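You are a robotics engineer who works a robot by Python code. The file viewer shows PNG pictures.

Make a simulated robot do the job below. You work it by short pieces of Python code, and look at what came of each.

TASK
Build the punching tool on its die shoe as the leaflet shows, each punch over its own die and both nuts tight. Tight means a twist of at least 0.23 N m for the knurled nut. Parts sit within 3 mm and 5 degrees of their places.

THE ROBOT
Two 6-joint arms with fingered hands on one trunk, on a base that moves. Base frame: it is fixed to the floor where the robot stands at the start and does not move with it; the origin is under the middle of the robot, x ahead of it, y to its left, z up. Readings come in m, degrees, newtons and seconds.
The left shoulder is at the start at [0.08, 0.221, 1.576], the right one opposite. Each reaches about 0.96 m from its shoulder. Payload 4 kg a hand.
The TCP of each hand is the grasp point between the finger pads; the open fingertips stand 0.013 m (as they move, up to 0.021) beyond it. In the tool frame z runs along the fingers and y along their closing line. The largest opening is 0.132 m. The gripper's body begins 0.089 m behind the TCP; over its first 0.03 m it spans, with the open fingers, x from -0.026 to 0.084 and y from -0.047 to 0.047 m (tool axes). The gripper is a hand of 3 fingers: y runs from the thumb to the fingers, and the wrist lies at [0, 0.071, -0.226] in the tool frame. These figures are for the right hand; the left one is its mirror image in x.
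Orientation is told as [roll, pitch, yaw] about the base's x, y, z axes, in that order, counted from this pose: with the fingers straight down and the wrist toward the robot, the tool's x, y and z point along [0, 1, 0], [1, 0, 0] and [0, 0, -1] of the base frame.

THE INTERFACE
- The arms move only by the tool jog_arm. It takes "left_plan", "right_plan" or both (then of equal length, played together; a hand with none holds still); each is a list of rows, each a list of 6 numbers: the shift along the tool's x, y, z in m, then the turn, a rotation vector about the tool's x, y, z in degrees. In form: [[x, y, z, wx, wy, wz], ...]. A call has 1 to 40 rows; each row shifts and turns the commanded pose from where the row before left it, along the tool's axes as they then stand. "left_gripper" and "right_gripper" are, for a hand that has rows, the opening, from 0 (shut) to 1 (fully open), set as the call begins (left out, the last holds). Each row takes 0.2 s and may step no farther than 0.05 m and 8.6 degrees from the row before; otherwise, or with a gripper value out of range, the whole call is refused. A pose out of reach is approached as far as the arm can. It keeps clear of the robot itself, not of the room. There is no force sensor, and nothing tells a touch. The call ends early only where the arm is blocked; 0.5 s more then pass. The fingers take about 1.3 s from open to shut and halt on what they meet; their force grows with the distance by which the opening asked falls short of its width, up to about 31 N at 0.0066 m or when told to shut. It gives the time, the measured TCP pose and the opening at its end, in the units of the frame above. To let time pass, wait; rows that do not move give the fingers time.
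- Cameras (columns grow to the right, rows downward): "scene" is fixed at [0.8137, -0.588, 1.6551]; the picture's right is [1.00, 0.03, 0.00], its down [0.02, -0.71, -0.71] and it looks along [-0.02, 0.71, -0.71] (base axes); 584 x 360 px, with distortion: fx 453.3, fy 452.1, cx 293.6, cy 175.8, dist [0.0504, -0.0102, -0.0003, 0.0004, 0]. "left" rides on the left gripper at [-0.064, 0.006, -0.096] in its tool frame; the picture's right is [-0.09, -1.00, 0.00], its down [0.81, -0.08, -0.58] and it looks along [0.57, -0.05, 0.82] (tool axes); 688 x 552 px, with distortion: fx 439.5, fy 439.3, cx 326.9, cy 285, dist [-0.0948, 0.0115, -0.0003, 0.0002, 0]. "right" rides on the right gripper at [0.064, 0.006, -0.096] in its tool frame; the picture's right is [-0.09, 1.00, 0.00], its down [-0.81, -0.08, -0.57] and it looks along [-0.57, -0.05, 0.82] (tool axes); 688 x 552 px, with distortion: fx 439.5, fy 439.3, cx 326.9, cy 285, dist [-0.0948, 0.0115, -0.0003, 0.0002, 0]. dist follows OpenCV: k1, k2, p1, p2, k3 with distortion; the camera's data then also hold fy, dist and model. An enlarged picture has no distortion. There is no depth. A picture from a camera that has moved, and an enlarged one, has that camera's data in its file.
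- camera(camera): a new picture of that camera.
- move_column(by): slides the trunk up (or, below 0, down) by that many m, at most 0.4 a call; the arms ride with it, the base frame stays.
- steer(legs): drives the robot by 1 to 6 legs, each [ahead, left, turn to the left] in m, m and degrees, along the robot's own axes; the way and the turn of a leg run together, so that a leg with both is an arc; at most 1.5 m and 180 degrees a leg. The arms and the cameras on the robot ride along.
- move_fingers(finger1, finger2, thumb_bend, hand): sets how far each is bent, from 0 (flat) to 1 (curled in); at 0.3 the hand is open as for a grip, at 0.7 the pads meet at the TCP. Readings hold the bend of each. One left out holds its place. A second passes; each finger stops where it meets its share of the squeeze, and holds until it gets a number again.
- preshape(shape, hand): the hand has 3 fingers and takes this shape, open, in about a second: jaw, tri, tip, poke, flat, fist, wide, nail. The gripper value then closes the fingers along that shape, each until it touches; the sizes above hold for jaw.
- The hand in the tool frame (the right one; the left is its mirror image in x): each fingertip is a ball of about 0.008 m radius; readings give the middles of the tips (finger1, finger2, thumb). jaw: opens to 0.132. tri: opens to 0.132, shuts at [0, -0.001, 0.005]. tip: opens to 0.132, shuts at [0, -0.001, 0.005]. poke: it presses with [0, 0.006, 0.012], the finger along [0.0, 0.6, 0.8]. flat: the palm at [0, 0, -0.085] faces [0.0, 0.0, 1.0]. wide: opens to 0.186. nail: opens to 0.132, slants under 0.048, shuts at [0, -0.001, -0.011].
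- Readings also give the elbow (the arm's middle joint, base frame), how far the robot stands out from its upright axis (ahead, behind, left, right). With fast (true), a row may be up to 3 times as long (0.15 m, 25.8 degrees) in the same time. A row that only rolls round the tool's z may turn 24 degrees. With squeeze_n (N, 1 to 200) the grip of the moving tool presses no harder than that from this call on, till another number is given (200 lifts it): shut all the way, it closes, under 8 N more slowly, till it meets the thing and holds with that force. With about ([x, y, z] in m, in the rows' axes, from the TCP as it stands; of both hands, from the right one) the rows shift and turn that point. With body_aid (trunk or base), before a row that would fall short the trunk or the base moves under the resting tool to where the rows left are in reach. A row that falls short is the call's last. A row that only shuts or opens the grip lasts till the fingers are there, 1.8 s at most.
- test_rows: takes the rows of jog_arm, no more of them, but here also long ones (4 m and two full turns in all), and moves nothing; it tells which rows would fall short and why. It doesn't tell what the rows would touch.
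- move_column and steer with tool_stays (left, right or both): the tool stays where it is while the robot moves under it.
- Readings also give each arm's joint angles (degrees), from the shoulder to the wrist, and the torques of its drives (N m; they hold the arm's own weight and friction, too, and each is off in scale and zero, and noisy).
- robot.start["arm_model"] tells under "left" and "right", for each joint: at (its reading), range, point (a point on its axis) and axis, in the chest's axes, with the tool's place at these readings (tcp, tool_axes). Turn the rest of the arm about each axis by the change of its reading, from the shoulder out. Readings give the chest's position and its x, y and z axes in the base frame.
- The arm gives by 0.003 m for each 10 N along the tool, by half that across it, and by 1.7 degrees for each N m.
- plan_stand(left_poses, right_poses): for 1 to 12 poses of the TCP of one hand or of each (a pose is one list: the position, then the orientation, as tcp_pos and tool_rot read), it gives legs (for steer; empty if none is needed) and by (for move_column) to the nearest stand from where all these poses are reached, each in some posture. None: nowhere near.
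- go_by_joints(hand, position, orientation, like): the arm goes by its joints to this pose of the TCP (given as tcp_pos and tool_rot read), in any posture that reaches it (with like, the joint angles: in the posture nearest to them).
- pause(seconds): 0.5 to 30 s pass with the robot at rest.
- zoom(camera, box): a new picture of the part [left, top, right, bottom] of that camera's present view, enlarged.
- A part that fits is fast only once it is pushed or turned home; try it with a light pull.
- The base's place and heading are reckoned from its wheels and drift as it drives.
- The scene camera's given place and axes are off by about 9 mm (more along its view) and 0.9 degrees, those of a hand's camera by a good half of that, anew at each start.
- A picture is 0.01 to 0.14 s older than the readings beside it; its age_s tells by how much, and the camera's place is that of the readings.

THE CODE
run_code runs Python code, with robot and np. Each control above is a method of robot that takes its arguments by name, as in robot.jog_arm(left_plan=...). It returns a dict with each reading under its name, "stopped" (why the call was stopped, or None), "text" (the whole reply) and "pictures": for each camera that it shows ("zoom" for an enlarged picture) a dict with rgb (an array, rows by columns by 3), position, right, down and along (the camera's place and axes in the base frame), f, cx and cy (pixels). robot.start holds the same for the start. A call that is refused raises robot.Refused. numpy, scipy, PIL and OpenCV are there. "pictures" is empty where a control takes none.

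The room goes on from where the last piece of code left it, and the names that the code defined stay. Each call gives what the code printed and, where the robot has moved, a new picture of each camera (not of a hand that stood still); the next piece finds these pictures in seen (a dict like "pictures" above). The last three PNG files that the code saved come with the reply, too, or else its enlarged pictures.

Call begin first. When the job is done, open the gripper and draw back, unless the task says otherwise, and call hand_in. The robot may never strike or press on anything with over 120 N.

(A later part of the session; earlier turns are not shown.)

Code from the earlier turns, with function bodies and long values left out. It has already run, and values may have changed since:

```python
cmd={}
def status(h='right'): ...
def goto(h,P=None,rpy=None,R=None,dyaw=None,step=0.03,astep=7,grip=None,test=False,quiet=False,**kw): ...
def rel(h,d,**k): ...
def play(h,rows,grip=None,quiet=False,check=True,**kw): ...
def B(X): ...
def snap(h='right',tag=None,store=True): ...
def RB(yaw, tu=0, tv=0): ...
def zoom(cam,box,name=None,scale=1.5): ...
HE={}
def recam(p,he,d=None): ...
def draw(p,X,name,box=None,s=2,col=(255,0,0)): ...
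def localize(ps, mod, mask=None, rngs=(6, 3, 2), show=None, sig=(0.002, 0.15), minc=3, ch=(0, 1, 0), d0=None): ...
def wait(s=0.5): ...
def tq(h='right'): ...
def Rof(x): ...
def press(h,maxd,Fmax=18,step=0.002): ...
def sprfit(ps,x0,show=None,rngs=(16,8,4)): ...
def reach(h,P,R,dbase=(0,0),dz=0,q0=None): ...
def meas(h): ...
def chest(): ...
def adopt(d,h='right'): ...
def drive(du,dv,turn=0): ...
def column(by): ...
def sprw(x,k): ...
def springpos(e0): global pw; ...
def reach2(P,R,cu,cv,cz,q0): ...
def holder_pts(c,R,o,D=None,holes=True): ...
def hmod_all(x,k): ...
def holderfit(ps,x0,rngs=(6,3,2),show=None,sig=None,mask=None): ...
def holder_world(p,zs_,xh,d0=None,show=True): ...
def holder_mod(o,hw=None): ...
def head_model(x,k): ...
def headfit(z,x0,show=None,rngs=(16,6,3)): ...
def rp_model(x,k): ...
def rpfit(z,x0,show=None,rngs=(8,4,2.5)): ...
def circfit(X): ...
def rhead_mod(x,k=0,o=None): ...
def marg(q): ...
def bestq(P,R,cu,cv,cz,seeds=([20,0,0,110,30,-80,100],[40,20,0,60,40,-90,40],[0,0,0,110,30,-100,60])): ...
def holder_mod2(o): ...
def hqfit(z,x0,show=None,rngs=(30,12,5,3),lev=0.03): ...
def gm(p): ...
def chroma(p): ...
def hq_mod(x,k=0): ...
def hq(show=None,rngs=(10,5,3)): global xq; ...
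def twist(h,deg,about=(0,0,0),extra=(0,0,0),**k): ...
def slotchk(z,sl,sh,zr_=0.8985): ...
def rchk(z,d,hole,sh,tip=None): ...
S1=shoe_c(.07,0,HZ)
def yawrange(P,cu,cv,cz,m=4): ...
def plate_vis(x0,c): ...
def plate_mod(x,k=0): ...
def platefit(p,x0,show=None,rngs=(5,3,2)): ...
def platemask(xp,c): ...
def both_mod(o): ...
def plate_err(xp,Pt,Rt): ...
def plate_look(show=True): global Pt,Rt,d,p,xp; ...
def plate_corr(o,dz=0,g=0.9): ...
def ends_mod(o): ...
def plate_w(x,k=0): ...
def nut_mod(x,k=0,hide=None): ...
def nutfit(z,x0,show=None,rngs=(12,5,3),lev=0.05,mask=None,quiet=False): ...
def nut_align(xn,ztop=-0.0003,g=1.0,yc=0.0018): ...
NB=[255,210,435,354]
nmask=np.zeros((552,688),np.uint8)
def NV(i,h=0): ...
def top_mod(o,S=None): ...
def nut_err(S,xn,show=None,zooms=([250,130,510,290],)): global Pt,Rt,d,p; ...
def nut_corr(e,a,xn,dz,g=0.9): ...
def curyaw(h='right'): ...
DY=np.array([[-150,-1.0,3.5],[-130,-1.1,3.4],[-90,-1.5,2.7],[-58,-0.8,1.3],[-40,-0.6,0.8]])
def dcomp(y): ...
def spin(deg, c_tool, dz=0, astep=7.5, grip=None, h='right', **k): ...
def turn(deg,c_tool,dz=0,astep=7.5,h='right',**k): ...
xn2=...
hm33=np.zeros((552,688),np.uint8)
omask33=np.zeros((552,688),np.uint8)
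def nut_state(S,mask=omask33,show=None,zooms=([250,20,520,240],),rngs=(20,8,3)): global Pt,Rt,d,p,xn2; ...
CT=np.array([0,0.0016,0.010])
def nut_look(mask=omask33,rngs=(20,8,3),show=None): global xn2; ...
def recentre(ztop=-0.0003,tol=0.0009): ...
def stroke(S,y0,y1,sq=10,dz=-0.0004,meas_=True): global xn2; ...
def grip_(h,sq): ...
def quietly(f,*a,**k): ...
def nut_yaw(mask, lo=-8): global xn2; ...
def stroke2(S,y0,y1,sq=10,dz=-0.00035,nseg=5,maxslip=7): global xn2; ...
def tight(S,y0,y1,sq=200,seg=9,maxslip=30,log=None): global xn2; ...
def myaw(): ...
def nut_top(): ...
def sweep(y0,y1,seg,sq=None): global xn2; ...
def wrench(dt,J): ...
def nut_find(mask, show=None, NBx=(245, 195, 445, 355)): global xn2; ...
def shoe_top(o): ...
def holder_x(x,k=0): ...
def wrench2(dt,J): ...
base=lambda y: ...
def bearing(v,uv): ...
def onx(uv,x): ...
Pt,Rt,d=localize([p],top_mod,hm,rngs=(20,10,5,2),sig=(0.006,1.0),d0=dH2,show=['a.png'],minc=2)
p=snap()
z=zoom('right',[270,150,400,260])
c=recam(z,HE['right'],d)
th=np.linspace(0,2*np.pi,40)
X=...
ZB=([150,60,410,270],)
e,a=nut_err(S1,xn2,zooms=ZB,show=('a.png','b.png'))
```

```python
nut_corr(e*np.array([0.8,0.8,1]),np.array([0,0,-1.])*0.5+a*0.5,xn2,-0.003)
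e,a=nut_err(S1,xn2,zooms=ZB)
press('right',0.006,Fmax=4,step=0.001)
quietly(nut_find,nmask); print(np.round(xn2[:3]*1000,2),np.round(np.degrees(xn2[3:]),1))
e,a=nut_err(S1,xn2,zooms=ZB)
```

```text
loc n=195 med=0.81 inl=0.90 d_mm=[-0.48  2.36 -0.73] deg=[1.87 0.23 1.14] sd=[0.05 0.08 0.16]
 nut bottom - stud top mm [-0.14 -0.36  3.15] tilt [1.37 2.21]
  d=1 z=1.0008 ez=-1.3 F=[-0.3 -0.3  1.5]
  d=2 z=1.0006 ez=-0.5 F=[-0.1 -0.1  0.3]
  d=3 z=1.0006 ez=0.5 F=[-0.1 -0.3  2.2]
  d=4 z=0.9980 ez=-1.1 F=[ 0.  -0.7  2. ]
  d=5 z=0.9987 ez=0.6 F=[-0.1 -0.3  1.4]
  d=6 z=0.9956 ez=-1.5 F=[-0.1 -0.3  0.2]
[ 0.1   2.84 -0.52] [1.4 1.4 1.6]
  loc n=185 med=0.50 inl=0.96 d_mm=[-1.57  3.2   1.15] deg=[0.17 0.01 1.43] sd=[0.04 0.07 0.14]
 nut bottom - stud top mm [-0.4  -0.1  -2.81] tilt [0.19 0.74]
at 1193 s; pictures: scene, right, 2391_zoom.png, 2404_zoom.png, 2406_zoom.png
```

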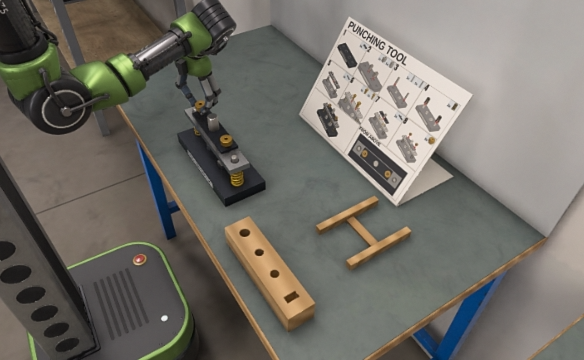

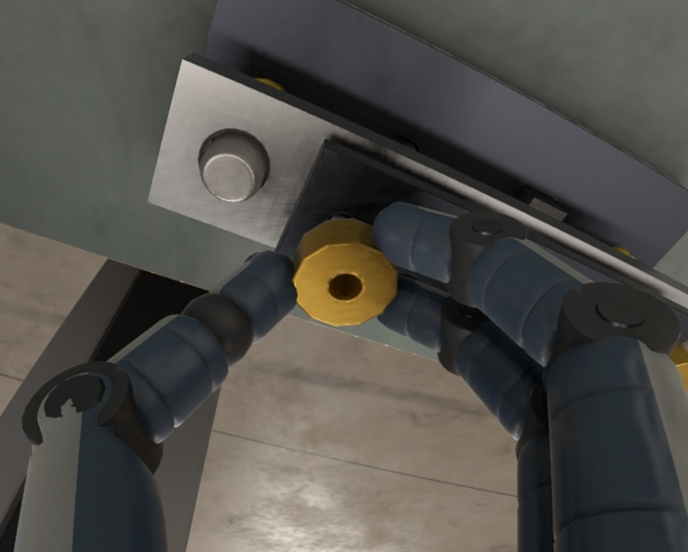

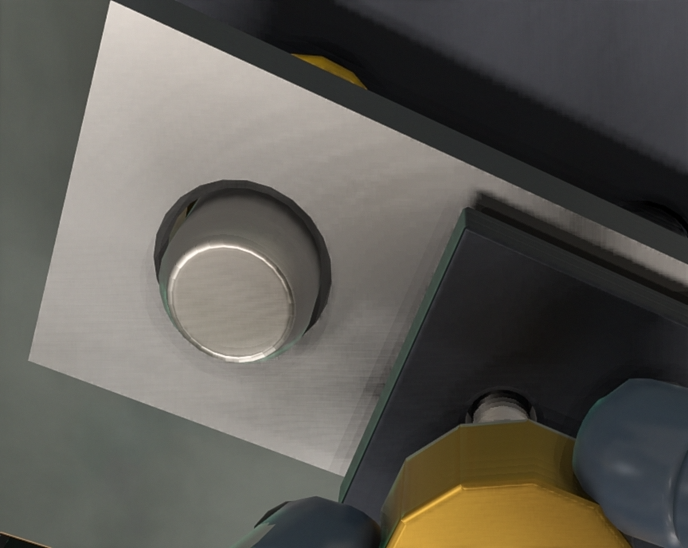

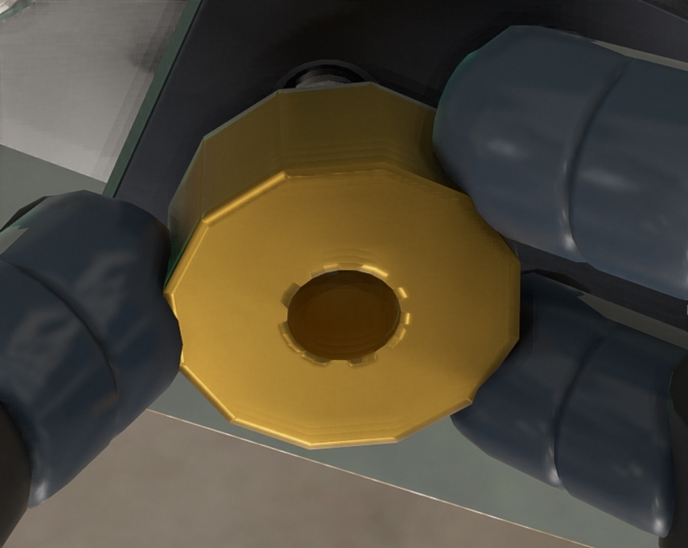

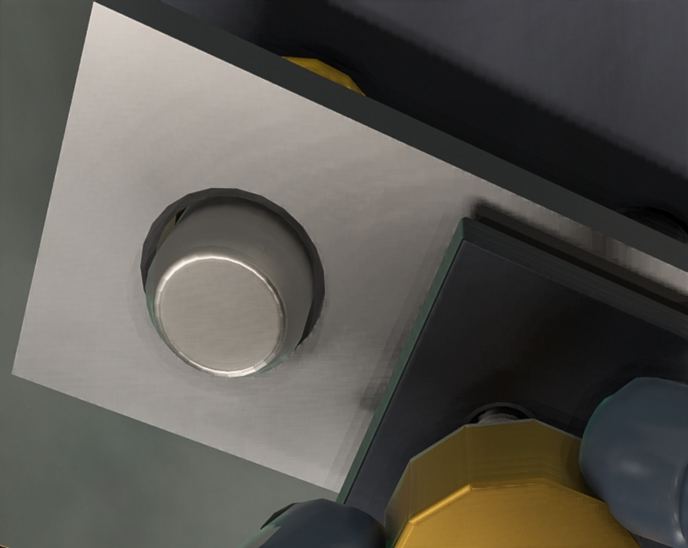

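```python
press('right',0.006,Fmax=4,step=0.001)
quietly(nut_find,nmask); print(np.round(xn2[:3]*1000,2),np.round(np.degrees(xn2[3:]),1))
e,a=nut_err(S1,xn2,zooms=ZB); status()
```

```text
d=1 z=0.9952 ez=-0.9 F=[-0.3 -0.5  1.7]
  d=2 z=0.9954 ez=0.3 F=[ 0.1 -0.   1.6]
  d=3 z=0.9936 ez=-0.5 F=[ 0.2 -0.8  0.5]
  d=4 z=0.9928 ez=-0.3 F=[-0.6 -0.1 -0.5]
  d=5 z=0.9920 ez=-0.1 F=[-1.6 -0.9 -0.5]
  d=6 z=0.9916 ez=0.5 F=[-1.4  0.6  2.6]
[-0.1   2.68 -0.99] [1.2 1.1 1.3]
  loc n=177 med=0.49 inl=0.95 d_mm=[-1.44  3.45 -0.18] deg=[ 0.06 -0.01  1.44] sd=[0.04 0.06 0.14]
 nut bottom - stud top mm [-0.37 -0.19 -7.68] tilt [-0.01  0.53]
t=1196.1 right P=[0.5605 0.3128 0.9916] rpy=[ -0.9  -0.8 -26.6] err_mm=[ 0.8 -0.6  0.5] errdeg=[ 0.1  0.  -0. ] w=0.0226 q=[ -14   -2    0  101   39 -109   83]
at 1196 s; pictures: scene, right, 2420_zoom.png, 2422_zoom.png
```

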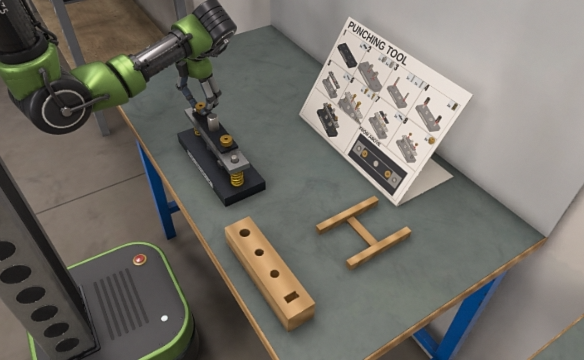

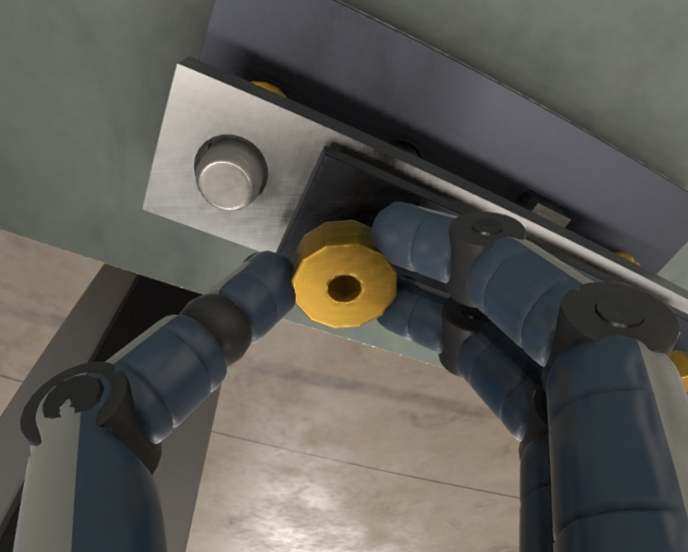

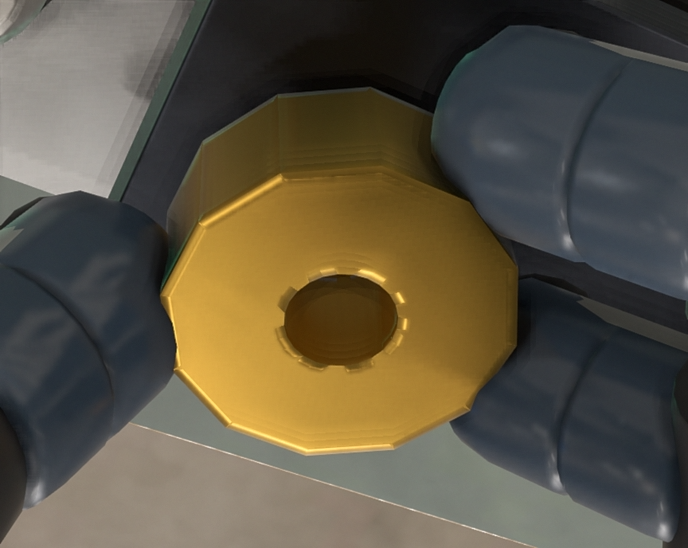

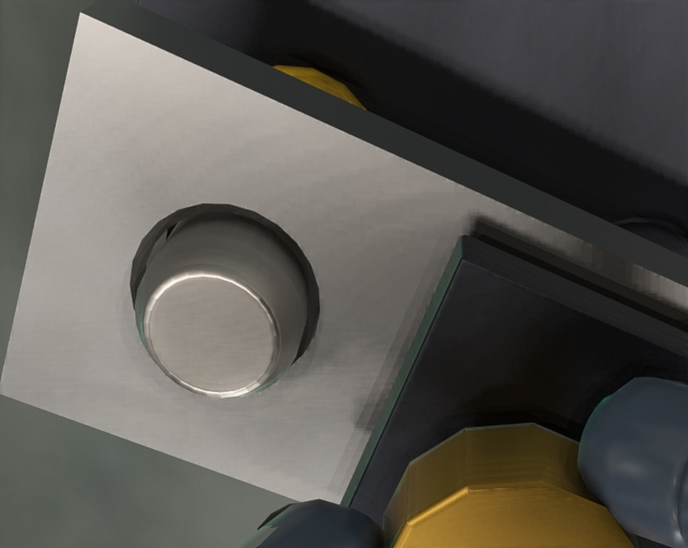

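```python
D1=d.copy(); D1[:3]-=dcomp(curyaw()); D1[3:5]=0
def nut_state(S,mask=omask33,show=None,rngs=(20,8,3)):
    global xn2,Pt,Rt,d,p
    z=zoom('right',NB); xn2=nutfit(z,xn2,rngs=rngs,mask=mask,lev=0.02,show=show,quiet=True)
    d0=D1.copy(); d0[:3]+=dcomp(curyaw())
    p=snap(store=False)
    Pt,Rt,d=localize([p],top_mod,hm33,rngs=(7,3,2),sig=(0.003,0.25),d0=d0,minc=2,show=(show and 'st.png',))
    c=Pt+Rt@xn2[:3]; Rn=Rt@Rof(xn2); e1=B(Rn[:,0])
    print(' nut in tool',np.round(xn2[:3]*1000,2),np.round(np.degrees(xn2[3:6]),1),'| top rel. stud base',np.round(B(c-S)*1000,2),'yaw%30',round(np.degrees(np.arctan2(e1[1],e1[0]))%30,1),'d',np.round(d[:3]*1000,1),np.round(np.degrees(d[3:]),1)); return c
ct=xn2[:3]+Rof(xn2)[:,2]*0.010
for k in range(3):
    turn(-28,ct,dz=-0.0001,astep=6,check=False); print(curyaw(), quietly(nut_find,nmask), np.round(xn2[:3]*1000,2),np.round(np.degrees(xn2[3:]),1), tq('right'))
status()
play('right',[[0]*6]*3,grip=0.033/0.132,quiet=True,check=False); wait(0.5)
quietly(nut_find,omask33); nut_state(S1,show='c.png')
```

```text
-87.98763502428369 (np.float64(-0.5612077059211025), np.float64(41.287935000123966)) [ 0.03  1.96 -1.18] [ 0.7  1.9 -0.6] [-0.92  6.44 -0.51  7.28 -0.03  0.06  0.05]
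-115.98763502428366 (np.float64(-1.2978419788877034), np.float64(45.39060737965946)) [-0.2   1.91 -1.23] [ 1.   1.6 -1.3] [ 0.76  4.53 -0.84  7.27 -0.24 -0.06 -0.02]
-143.98763502428366 (np.float64(-2.3293044044723157), np.float64(48.528469664821365)) [-0.69  2.06 -1.05] [ 0.9  1.6 -2.3] [ 0.21  4.22 -0.71  7.65 -0.64  0.26 -0.12]
t=1200.6 right P=[0.5623 0.3139 0.9915] rpy=[  -1.    -0.8 -110.5] err_mm=[-0.9  1.4  0.7] errdeg=[ 0.1 -0.   0.1] w=0.0225 q=[-20 -14   0 113  13 -62 161]
  fit n=70 med=0.26px inl=0.97
  loc n=43 med=0.28 inl=1.00 d_mm=[0.37 2.96 0.44] deg=[0.39 0.42 1.18] sd=[0.31 0.4  0.26]
 nut in tool [-1.16  1.6  -1.69] [ 1.   2.  -2.3] | top rel. stud base [ 0.08 -1.62 43.05] yaw%30 9.6 d [0.4 3.  0.4] [0.4 0.4 1.2]
at 1203 s; pictures: scene, right, c.png, st.png
```

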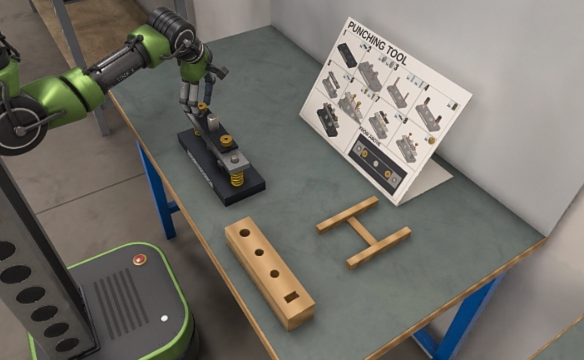

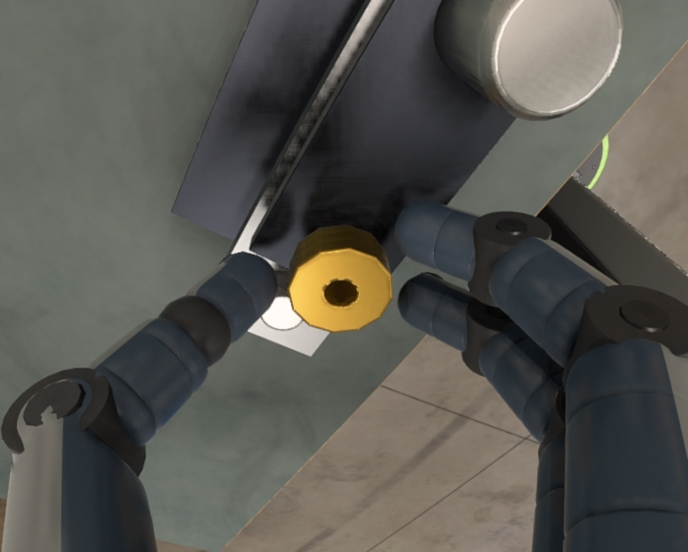

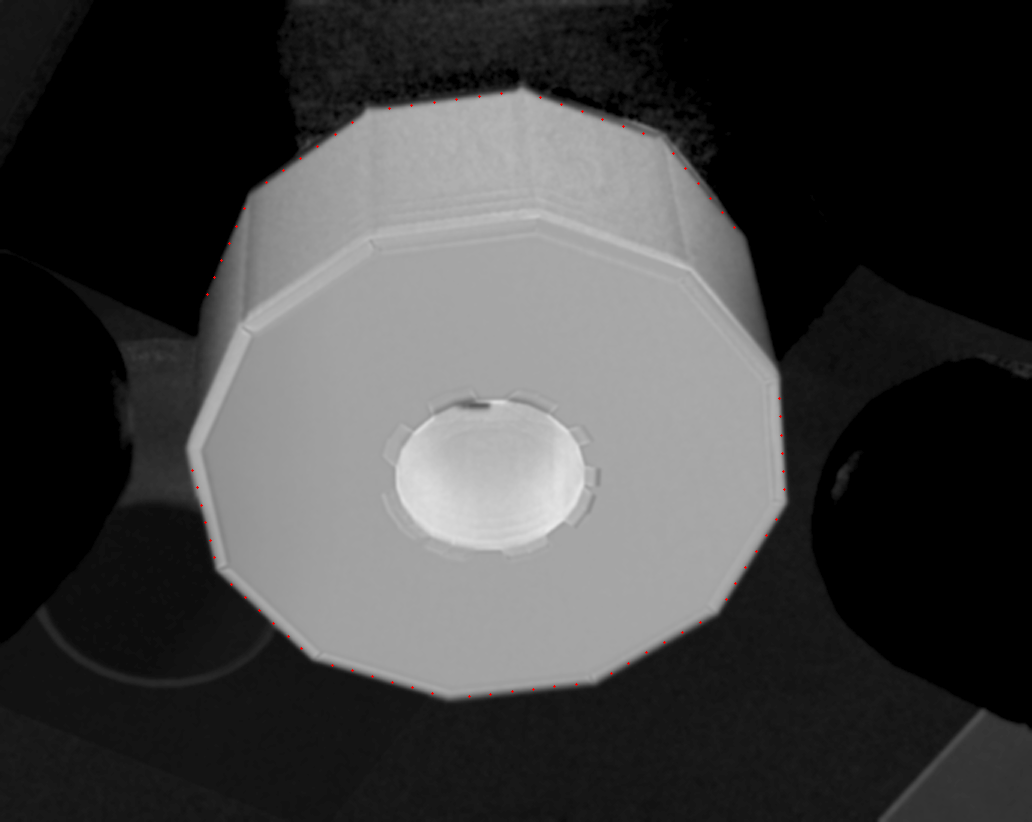

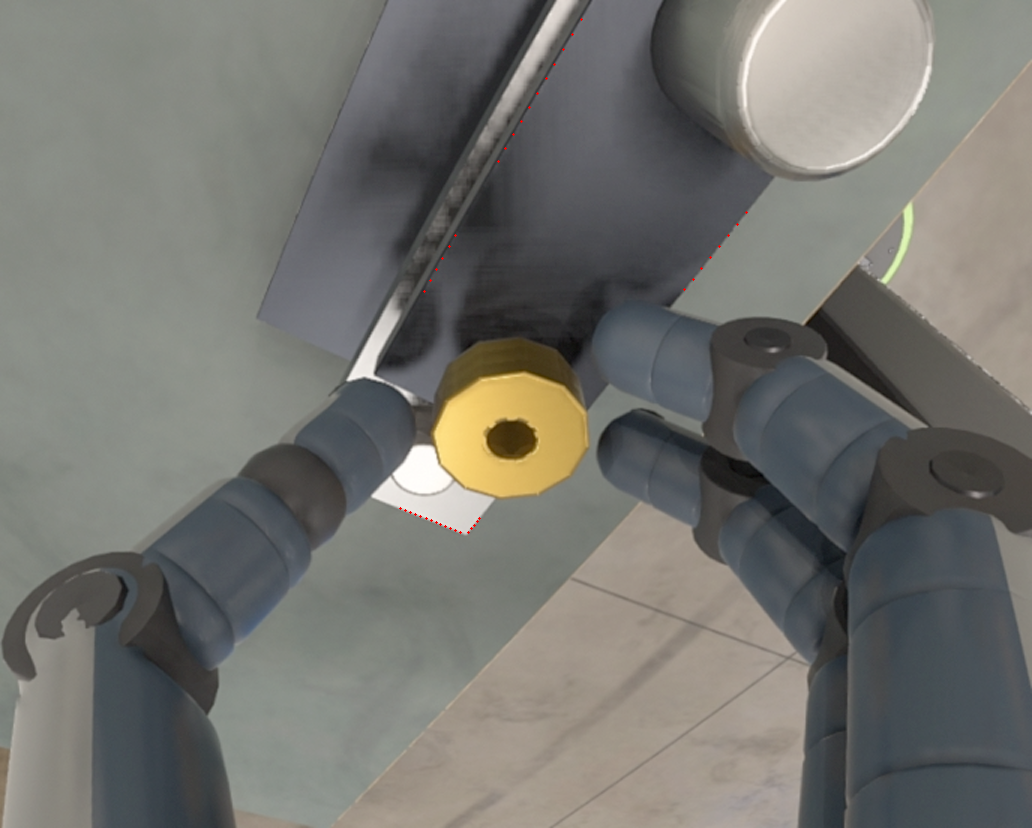

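```python
def nut_h(S,show=None):
    global Pt,Rt,d
    d0=D1.copy(); d0[:3]+=dcomp(curyaw())
    p=snap(store=False); z=zoom('right',[150,60,410,270])
    Pt,Rt,d=localize([p,z],top_mod,hm33,rngs=(7,3,2),sig=(0.003,0.15),d0=d0,minc=2,show=show)
    c=Pt+Rt@xn2[:3]; return np.round(B(c-S)*1000,1)
def stroke3(S,y0,y1,sq=10,dz=-0.00035,nseg=5,maxslip=7):
    global xn2
    turn(y0-curyaw(),CT,astep=7.5,check=False); wait(0.5)
    a,s=nut_find(omask33); h=nut_h(S)
    print('start',np.round(xn2[:3]*1000,1),np.round(np.degrees(xn2[3:]),1),'score',round(s),'top',h,'yaw%30',round((myaw()-a)%30,1),'cmd-meas',np.round((cmd['right'][0]-meas('right')[0])*1000,1))
    if s<15: print('no lock'); return None,99
    recentre()
    grip_('right',sq); a0,_=nut_find(nmask); tot=0; sl=[]
    for k in range(nseg):
        turn((y1-y0)/nseg,CT,dz=dz/nseg,astep=6,check=False); a1,_=nut_find(nmask); s=(a0-a1+7)%30-7; sl.append(round(float(s),1)); tot+=s; a0=a1
        if tot>maxslip: break
    print('   held',np.round(xn2[:3]*1000,1),'slip',sl,'yaw',round(curyaw()),'tq',tq('right')[4:])
    play('right',[[0]*6]*3,grip=0.033/0.132,quiet=True,check=False)
    return h,tot
Pc,Rc=cmd['right']; R2=RB(curyaw()); goto('right',Pc+Rc@CT-R2@CT,R=R2,quiet=True)
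for k in range(2):
    h,tot=quietly(stroke3,S1,-56,-146)
    if tot>7: break
```

```text
start [-0.5  1.3 -2.4] [ 0.9  1.3 -3.6] score 55 top [-0.3 -0.5 42.3] yaw%30 7.7 cmd-meas [-2.2  1.1  0.6]
   held [-1.3  0.6 -0.8] slip [4.1, 0.9, -0.8, 0.4, 2.5] yaw -146 tq [-0.11  0.72 -0.02]
at 1216 s; pictures: scene, 2452_zoom.png, 2454_zoom.png, 2456_zoom.png
```

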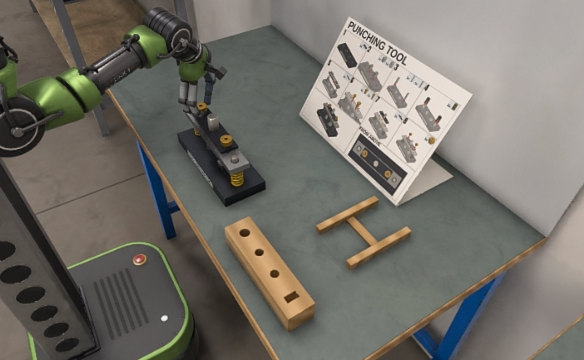

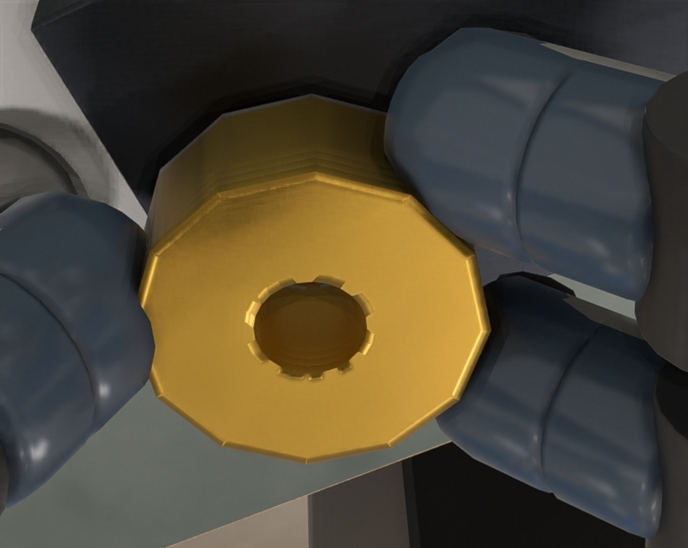

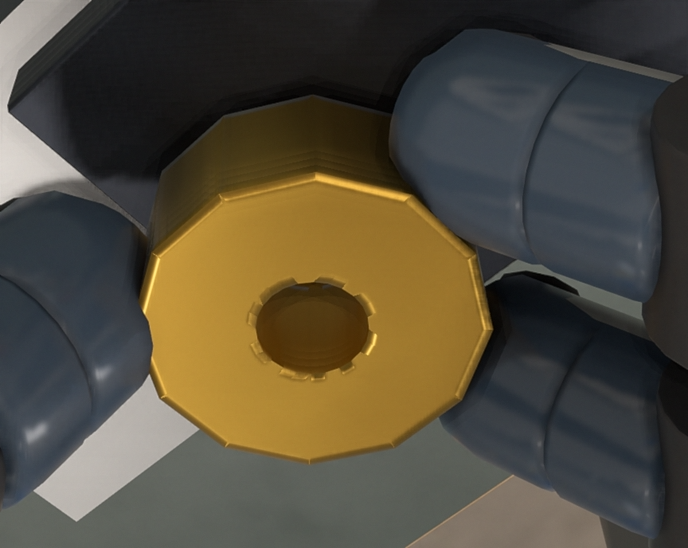

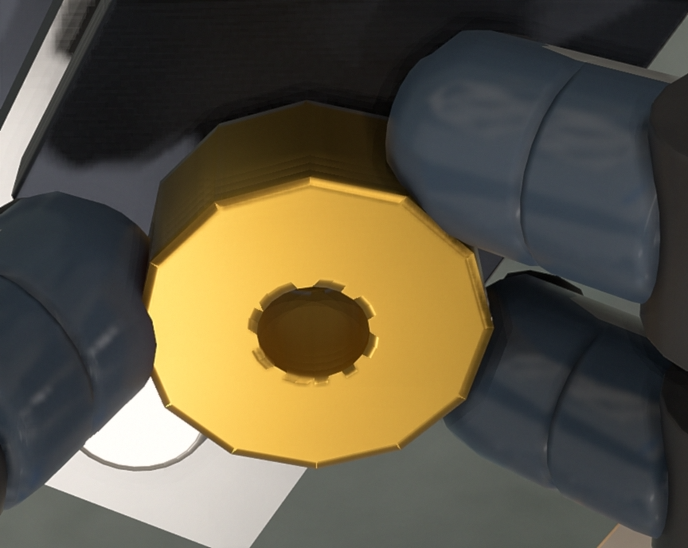

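```python
for k in range(3):
    h,tot=quietly(stroke3,S1,-56,-146,maxslip=12)
    if tot>12: break
```

```text
start [-1.   1.8 -0.9] [  1.    1.  -10.9] score 56 top [-0.3 -0.5 41.9] yaw%30 14.8 cmd-meas [-1.1 -0.2  0.7]
   held [-0.4  1.  -0.3] slip [3.9, 0.6, 0.4, 0.2, 0.9] yaw -146 tq [-0.69 -0.06 -0.15]
start [-0.   2.2  1.1] [-0.2  0.6 13.2] score 56 top [-0.4 -0.4 41.5] yaw%30 20.9 cmd-meas [-0.7  0.4 -1.6]
   held [-0.1  1.8 -0.4] slip [3.1, 0.1, 0.3, 0.1, 0.4] yaw -146 tq [-1.28  0.15 -0.43]
start [-0.3  2.7  0. ] [0.5 1.2 9.5] score 56 top [-0.3 -0.5 41.1] yaw%30 24.5 cmd-meas [-1.   0.4 -0.4]
   held [-0.9  1.8 -0.6] slip [2.1, -0.2, 0.3, 0.1, 1.5] yaw -146 tq [-1.34 -0.04 -0.47]
at 1252 s; pictures: scene, 2513_zoom.png, 2515_zoom.png, 2517_zoom.png
```

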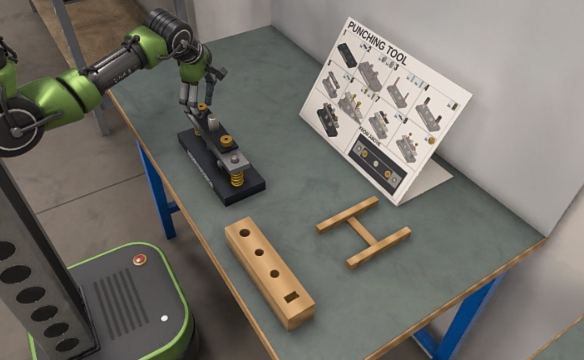

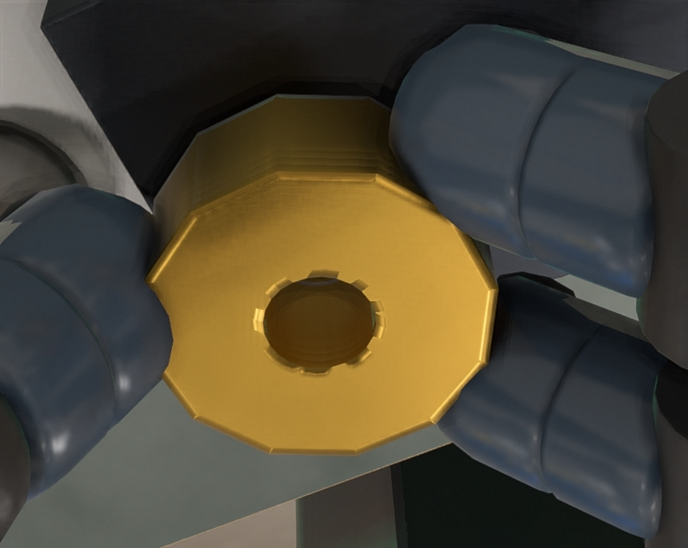

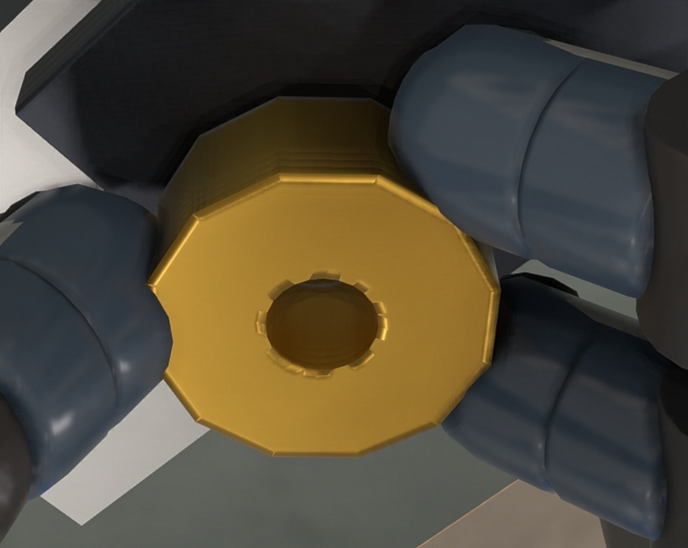

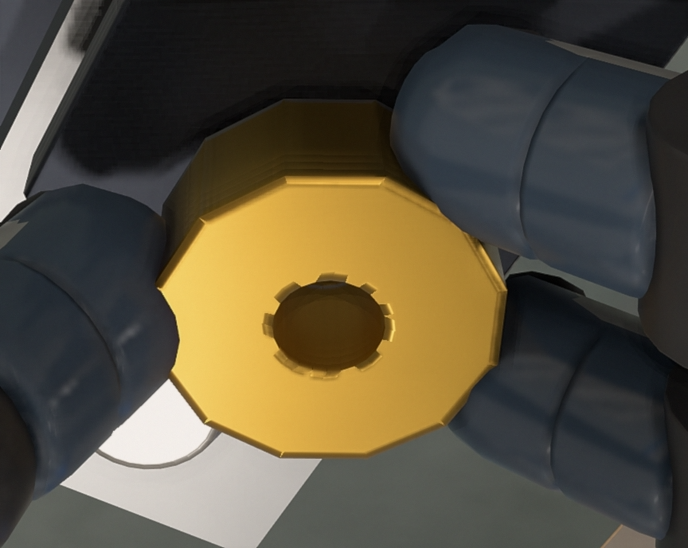

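```python
def drift(ys):
    out=[]
    for y in ys:
        turn(y-curyaw(),CT,astep=6,check=False); a,s=quietly(nut_find,omask33); R=meas('right')[1]
        e=R@(xn2[:3]-[0,0.0016,0]); out.append((y,e)); print(y,np.round(xn2[:3]*1000,1),'world',np.round(e*1000,1),'tq',tq('right'))
    return out
dr=drift([-146,-56,-74,-92,-110,-128,-146])
```

```text
-146 [-3.2  1.1 -0.2] world [-2.8  1.7  0.2] tq [-0.92  4.7  -0.57  7.9   0.02  0.27  0.1 ]
-56 [-1.3  0.6 -0. ] world [-1.4 -0.8  0. ] tq [-0.33  8.02 -0.6   6.9   0.38 -0.23  0.05]
-74 [-0.6  0.8 -0.8] world [-1.   0.1  0.8] tq [-0.7   7.84 -0.59  7.61  0.37 -0.13  0.13]
-92 [-1.5  0.  -0.3] world [-2.1  0.6  0.3] tq [-1.14  6.69 -1.01  7.69  0.38 -0.01  0.11]
-110 [-1.5 -0.2 -0.3] world [-1.9  1.4  0.3] tq [-0.97  5.66 -0.6   7.77  0.27  0.19  0.12]
-128 [-1.8  0.  -0.5] world [-1.7  1.7  0.5] tq [-1.08  4.86 -0.78  7.71  0.14  0.3   0.07]
-146 [-2.4  0.6 -0.1] world [-1.9  1.8  0.1] tq [-1.24  4.34 -0.93  8.47  0.01  0.35  0.15]
at 1262 s; pictures: scene, 2529_zoom.png, 2531_zoom.png, 2533_zoom.png
```

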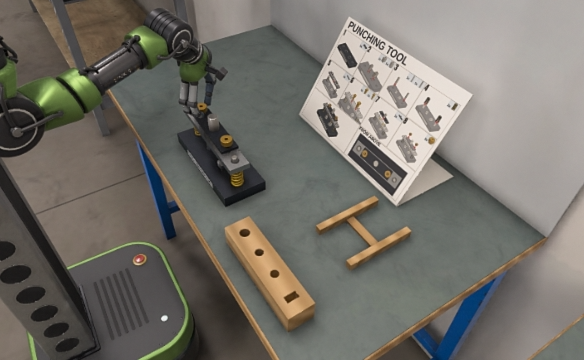

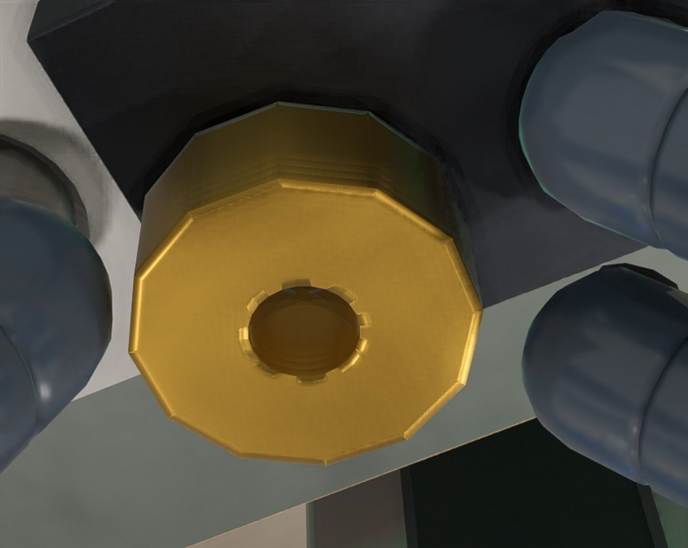

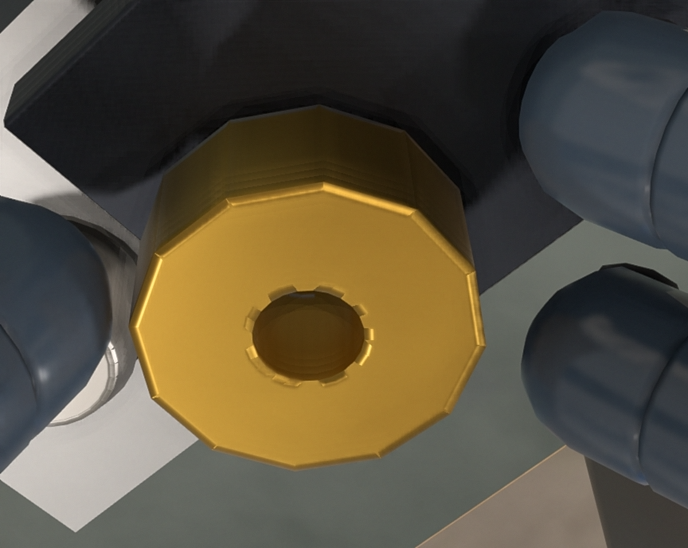

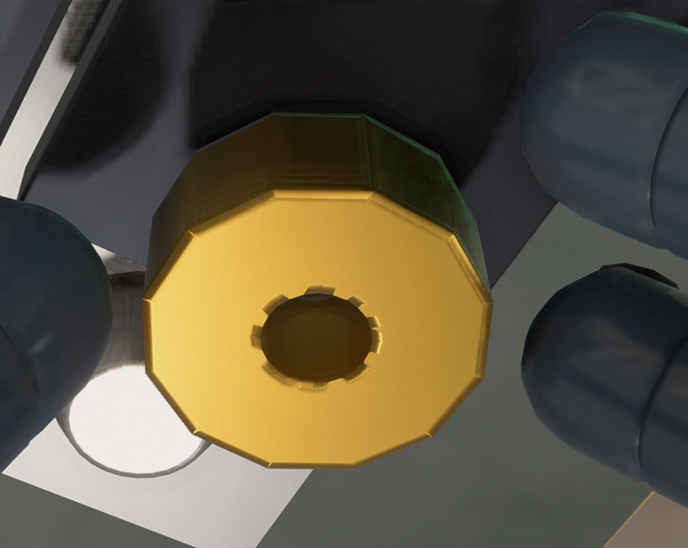

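```python
DY_old=DY.copy()
DY=np.array([[-150,-0.3,1.1],[-130,-0.6,1.1],[-110,-0.7,1.1],[-90,-0.95,1.35],[-58,-0.8,1.3],[-40,-0.6,0.8]])
rel('right',[-0.0019,0.0017,0],quiet=True)
for k in range(4):
    h,tot=quietly(stroke3,S1,-56,-146,maxslip=10)
    if tot>10: break
```

```text
start [ 0.7  2.2 -0.6] [0.7 1.  7.1] score 54 top [-0.3 -0.5 41. ] yaw%30 26.8 cmd-meas [-1.  -0.5 -0.3]
   held [ 0.2  2.1 -0.6] slip [0.8, 0.5, 0.3, 0.2, -0.0] yaw -146 tq [-0.43  0.38  0.  ]
start [0.8 2.1 0.2] [0.7 1.1 5.3] score 55 top [-0.3 -0.5 40.6] yaw%30 28.4 cmd-meas [-0.6  0.4 -1.5]
   held [0.5 2.  0. ] slip [0.9, -0.1, 0.1, -0.4, 0.4] yaw -146 tq [0.11 0.31 0.23]
start [0.5 3.3 1.3] [0.1 1.1 4.2] score 55 top [-1.  -1.4 41.4] yaw%30 29.7 cmd-meas [ 0.  -1.8 -3.5]
   held [ 0.1  2.4 -0.3] slip [0.7, -0.6, 0.5, 0.1, -0.1] yaw -146 tq [-0.37  0.36  0.02]
start [0.5 2.1 0.4] [0.1 1.1 3.9] score 55 top [-0.3 -0.4 40. ] yaw%30 30.0 cmd-meas [-0.  -0.7 -2.8]
   held [-0.   2.6 -0.2] slip [0.6, 0.2, -0.1, -0.1, 0.1] yaw -146 tq [-0.39 -0.05  0.01]
at 1311 s; pictures: scene, 2605_zoom.png, 2607_zoom.png, 2609_zoom.png
```

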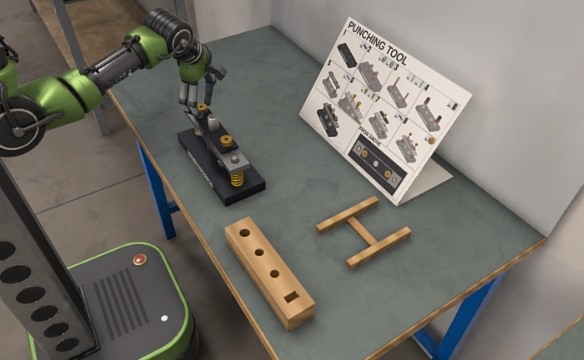

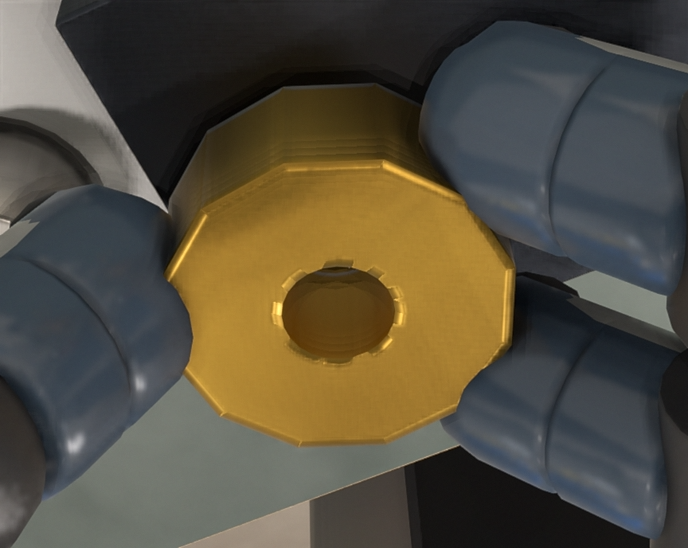

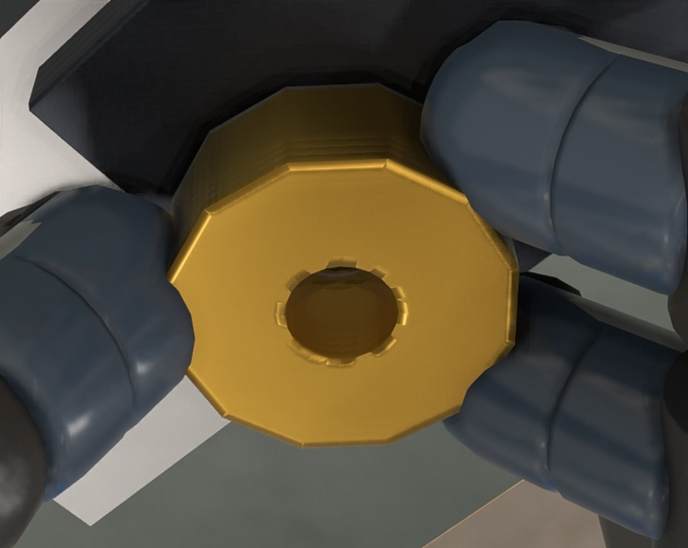

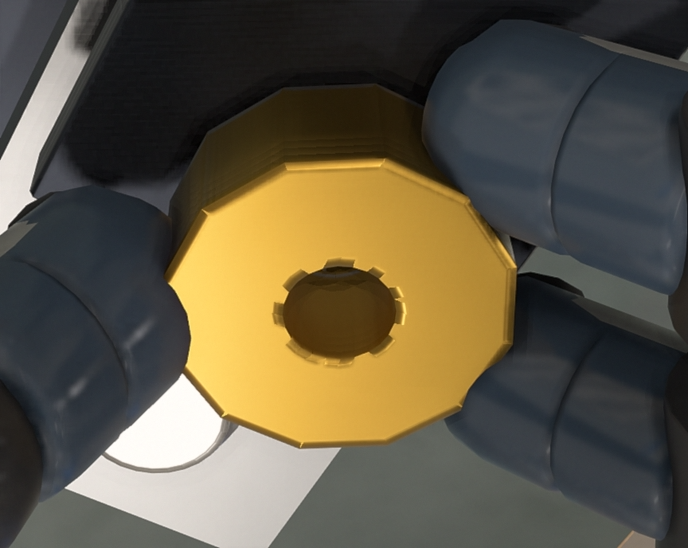

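```python
for k in range(6):
    h,tot=quietly(stroke3,S1,-56,-146,maxslip=7,dz=-0.0003)
    if tot>7: break
```

```text
start [0.1 1.6 0.3] [0.9 1.2 3.3] score 55 top [-1.  -1.5 40.6] yaw%30 0.6 cmd-meas [-0.6  0.5 -3.8]
   held [-0.1  2.5  0.5] slip [1.0, -0.3, 0.1, -0.1, 0.3] yaw -146 tq [-0.16  0.61  0.01]
start [0.6 3.  0.6] [0.2 0.9 2.6] score 55 top [-1.  -1.4 40.3] yaw%30 1.3 cmd-meas [-0.7 -0.9 -3.7]
   held [-0.5  2.2 -0.3] slip [1.0, -0.3, 0.0, -0.1, 0.1] yaw -146 tq [0.21 0.53 0.16]
start [-0.2  2.2 -0.3] [0.8 1.4 2.3] score 55 top [-1.1 -1.4 40.2] yaw%30 1.8 cmd-meas [ 0.8 -0.7 -3.4]
   held [-0.2  3.3 -0.3] slip [0.4, -0.2, 0.2, -0.0, -0.3] yaw -146 tq [0.56 0.27 0.35]
start [0.  2.5 0.1] [0.2 1.3 2.2] score 55 top [-0.4 -0.4 38.7] yaw%30 1.7 cmd-meas [ 0.6 -2.2 -3. ]
   held [-0.3  3.3 -0. ] slip [0.4, -0.2, 0.2, 0.2, -0.4] yaw -146 tq [-0.08  0.69  0.09]
start [-0.9  1.8  0.1] [0.7 1.1 2.4] score 55 top [-1.  -1.4 39.5] yaw%30 1.2 cmd-meas [ 0.2 -1.6 -4.7]
   held [-0.9  2.7  0.9] slip [0.3, 0.0, 0.4, -0.1, -0.2] yaw -146 tq [0.21 1.   0.14]
start [-0.7  2.   0.7] [1.  1.3 2. ] score 55 top [-1.  -1.4 39.4] yaw%30 1.8 cmd-meas [-0.4 -2.2 -4. ]
   held [-0.6  3.   0.7] slip [-0.0, 0.4, 0.2, -0.4, -0.3] yaw -146 tq [0.65 0.54 0.39]
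at 1385 s; pictures: scene, 2718_zoom.png, 2720_zoom.png, 2722_zoom.png
```

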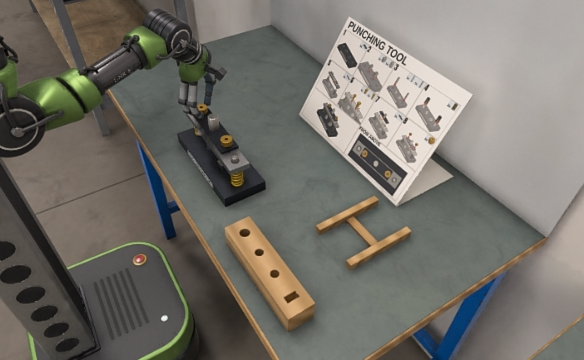

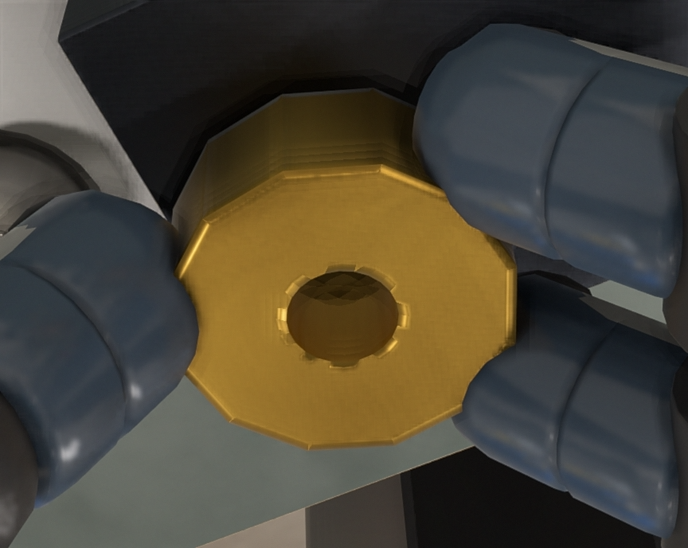

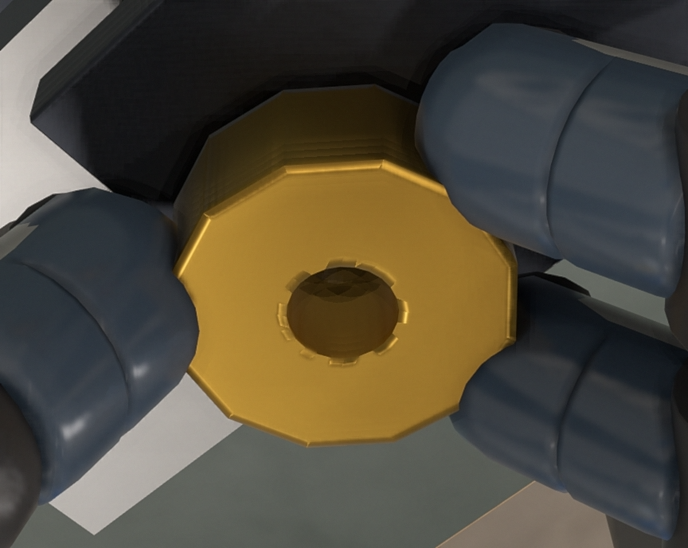

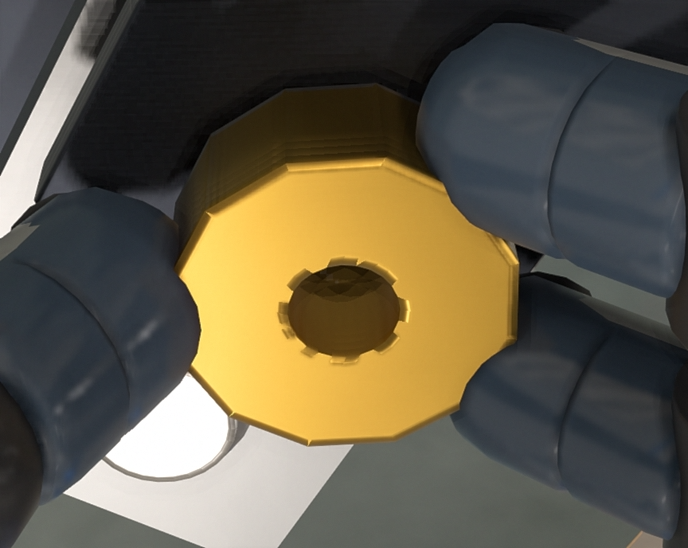

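```python
status(); cmd['right']=(meas('right')[0].copy(),cmd['right'][1])
for k in range(5):
    h,tot=quietly(stroke3,S1,-56,-146,maxslip=6,dz=-0.0003,nseg=9)
    if tot>6: break
status()
```

```text
t=1384.9 right P=[0.564  0.314  0.9881] rpy=[   0.2   -0.1 -112.7] err_mm=[-0.1  2.2  3.7] errdeg=[-0.2 -0.1 -0.1] w=0.0321 q=[-21 -15   0 113  10 -59 164]
start [0.7 2.6 0.2] [0.4 1.  2.3] score 55 top [-1.  -1.4 38.8] yaw%30 1.4 cmd-meas [ 0.8  1.2 -0.3]
   held [-0.7  2.5  0.2] slip [0.0, 0.2, 0.0, -0.2, 0.2, -0.1, -0.0, -0.2, 0.0] yaw -146 tq [0.75 0.42 0.36]
start [-0.6  2.2  0.2] [0.1 0.9 2.5] score 54 top [-0.4 -0.4 37.4] yaw%30 1.4 cmd-meas [ 1.6  0.6 -0.3]
   held [-0.6  3.4  0.5] slip [0.4, 0.1, -0.0, 0.5, 0.4, 0.3, 0.8, 0.4, 1.5] yaw -146 tq [0.69 0.35 0.5 ]
start [-0.6  3.  -0.5] [ 0.6  1.  -2.4] score 55 top [-1.  -1.4 38.5] yaw%30 6.2 cmd-meas [ 2.3 -1.1 -1.5]
   held [0.1 1.9 0. ] slip [8.8] yaw -66 tq [0.23 0.19 0.1 ]
t=1421.7 right P=[0.5624 0.3119 0.9891] rpy=[ -0.3  -0.1 -32.7] err_mm=[-1.7 -0.7  1.8] errdeg=[-0.3  0.1 -0.1] w=0.0326 q=[ -13   -4    0  102   40 -105   86]
at 1422 s; pictures: scene, right, 2783_zoom.png, 2787_zoom.png, 2789_zoom.png
```

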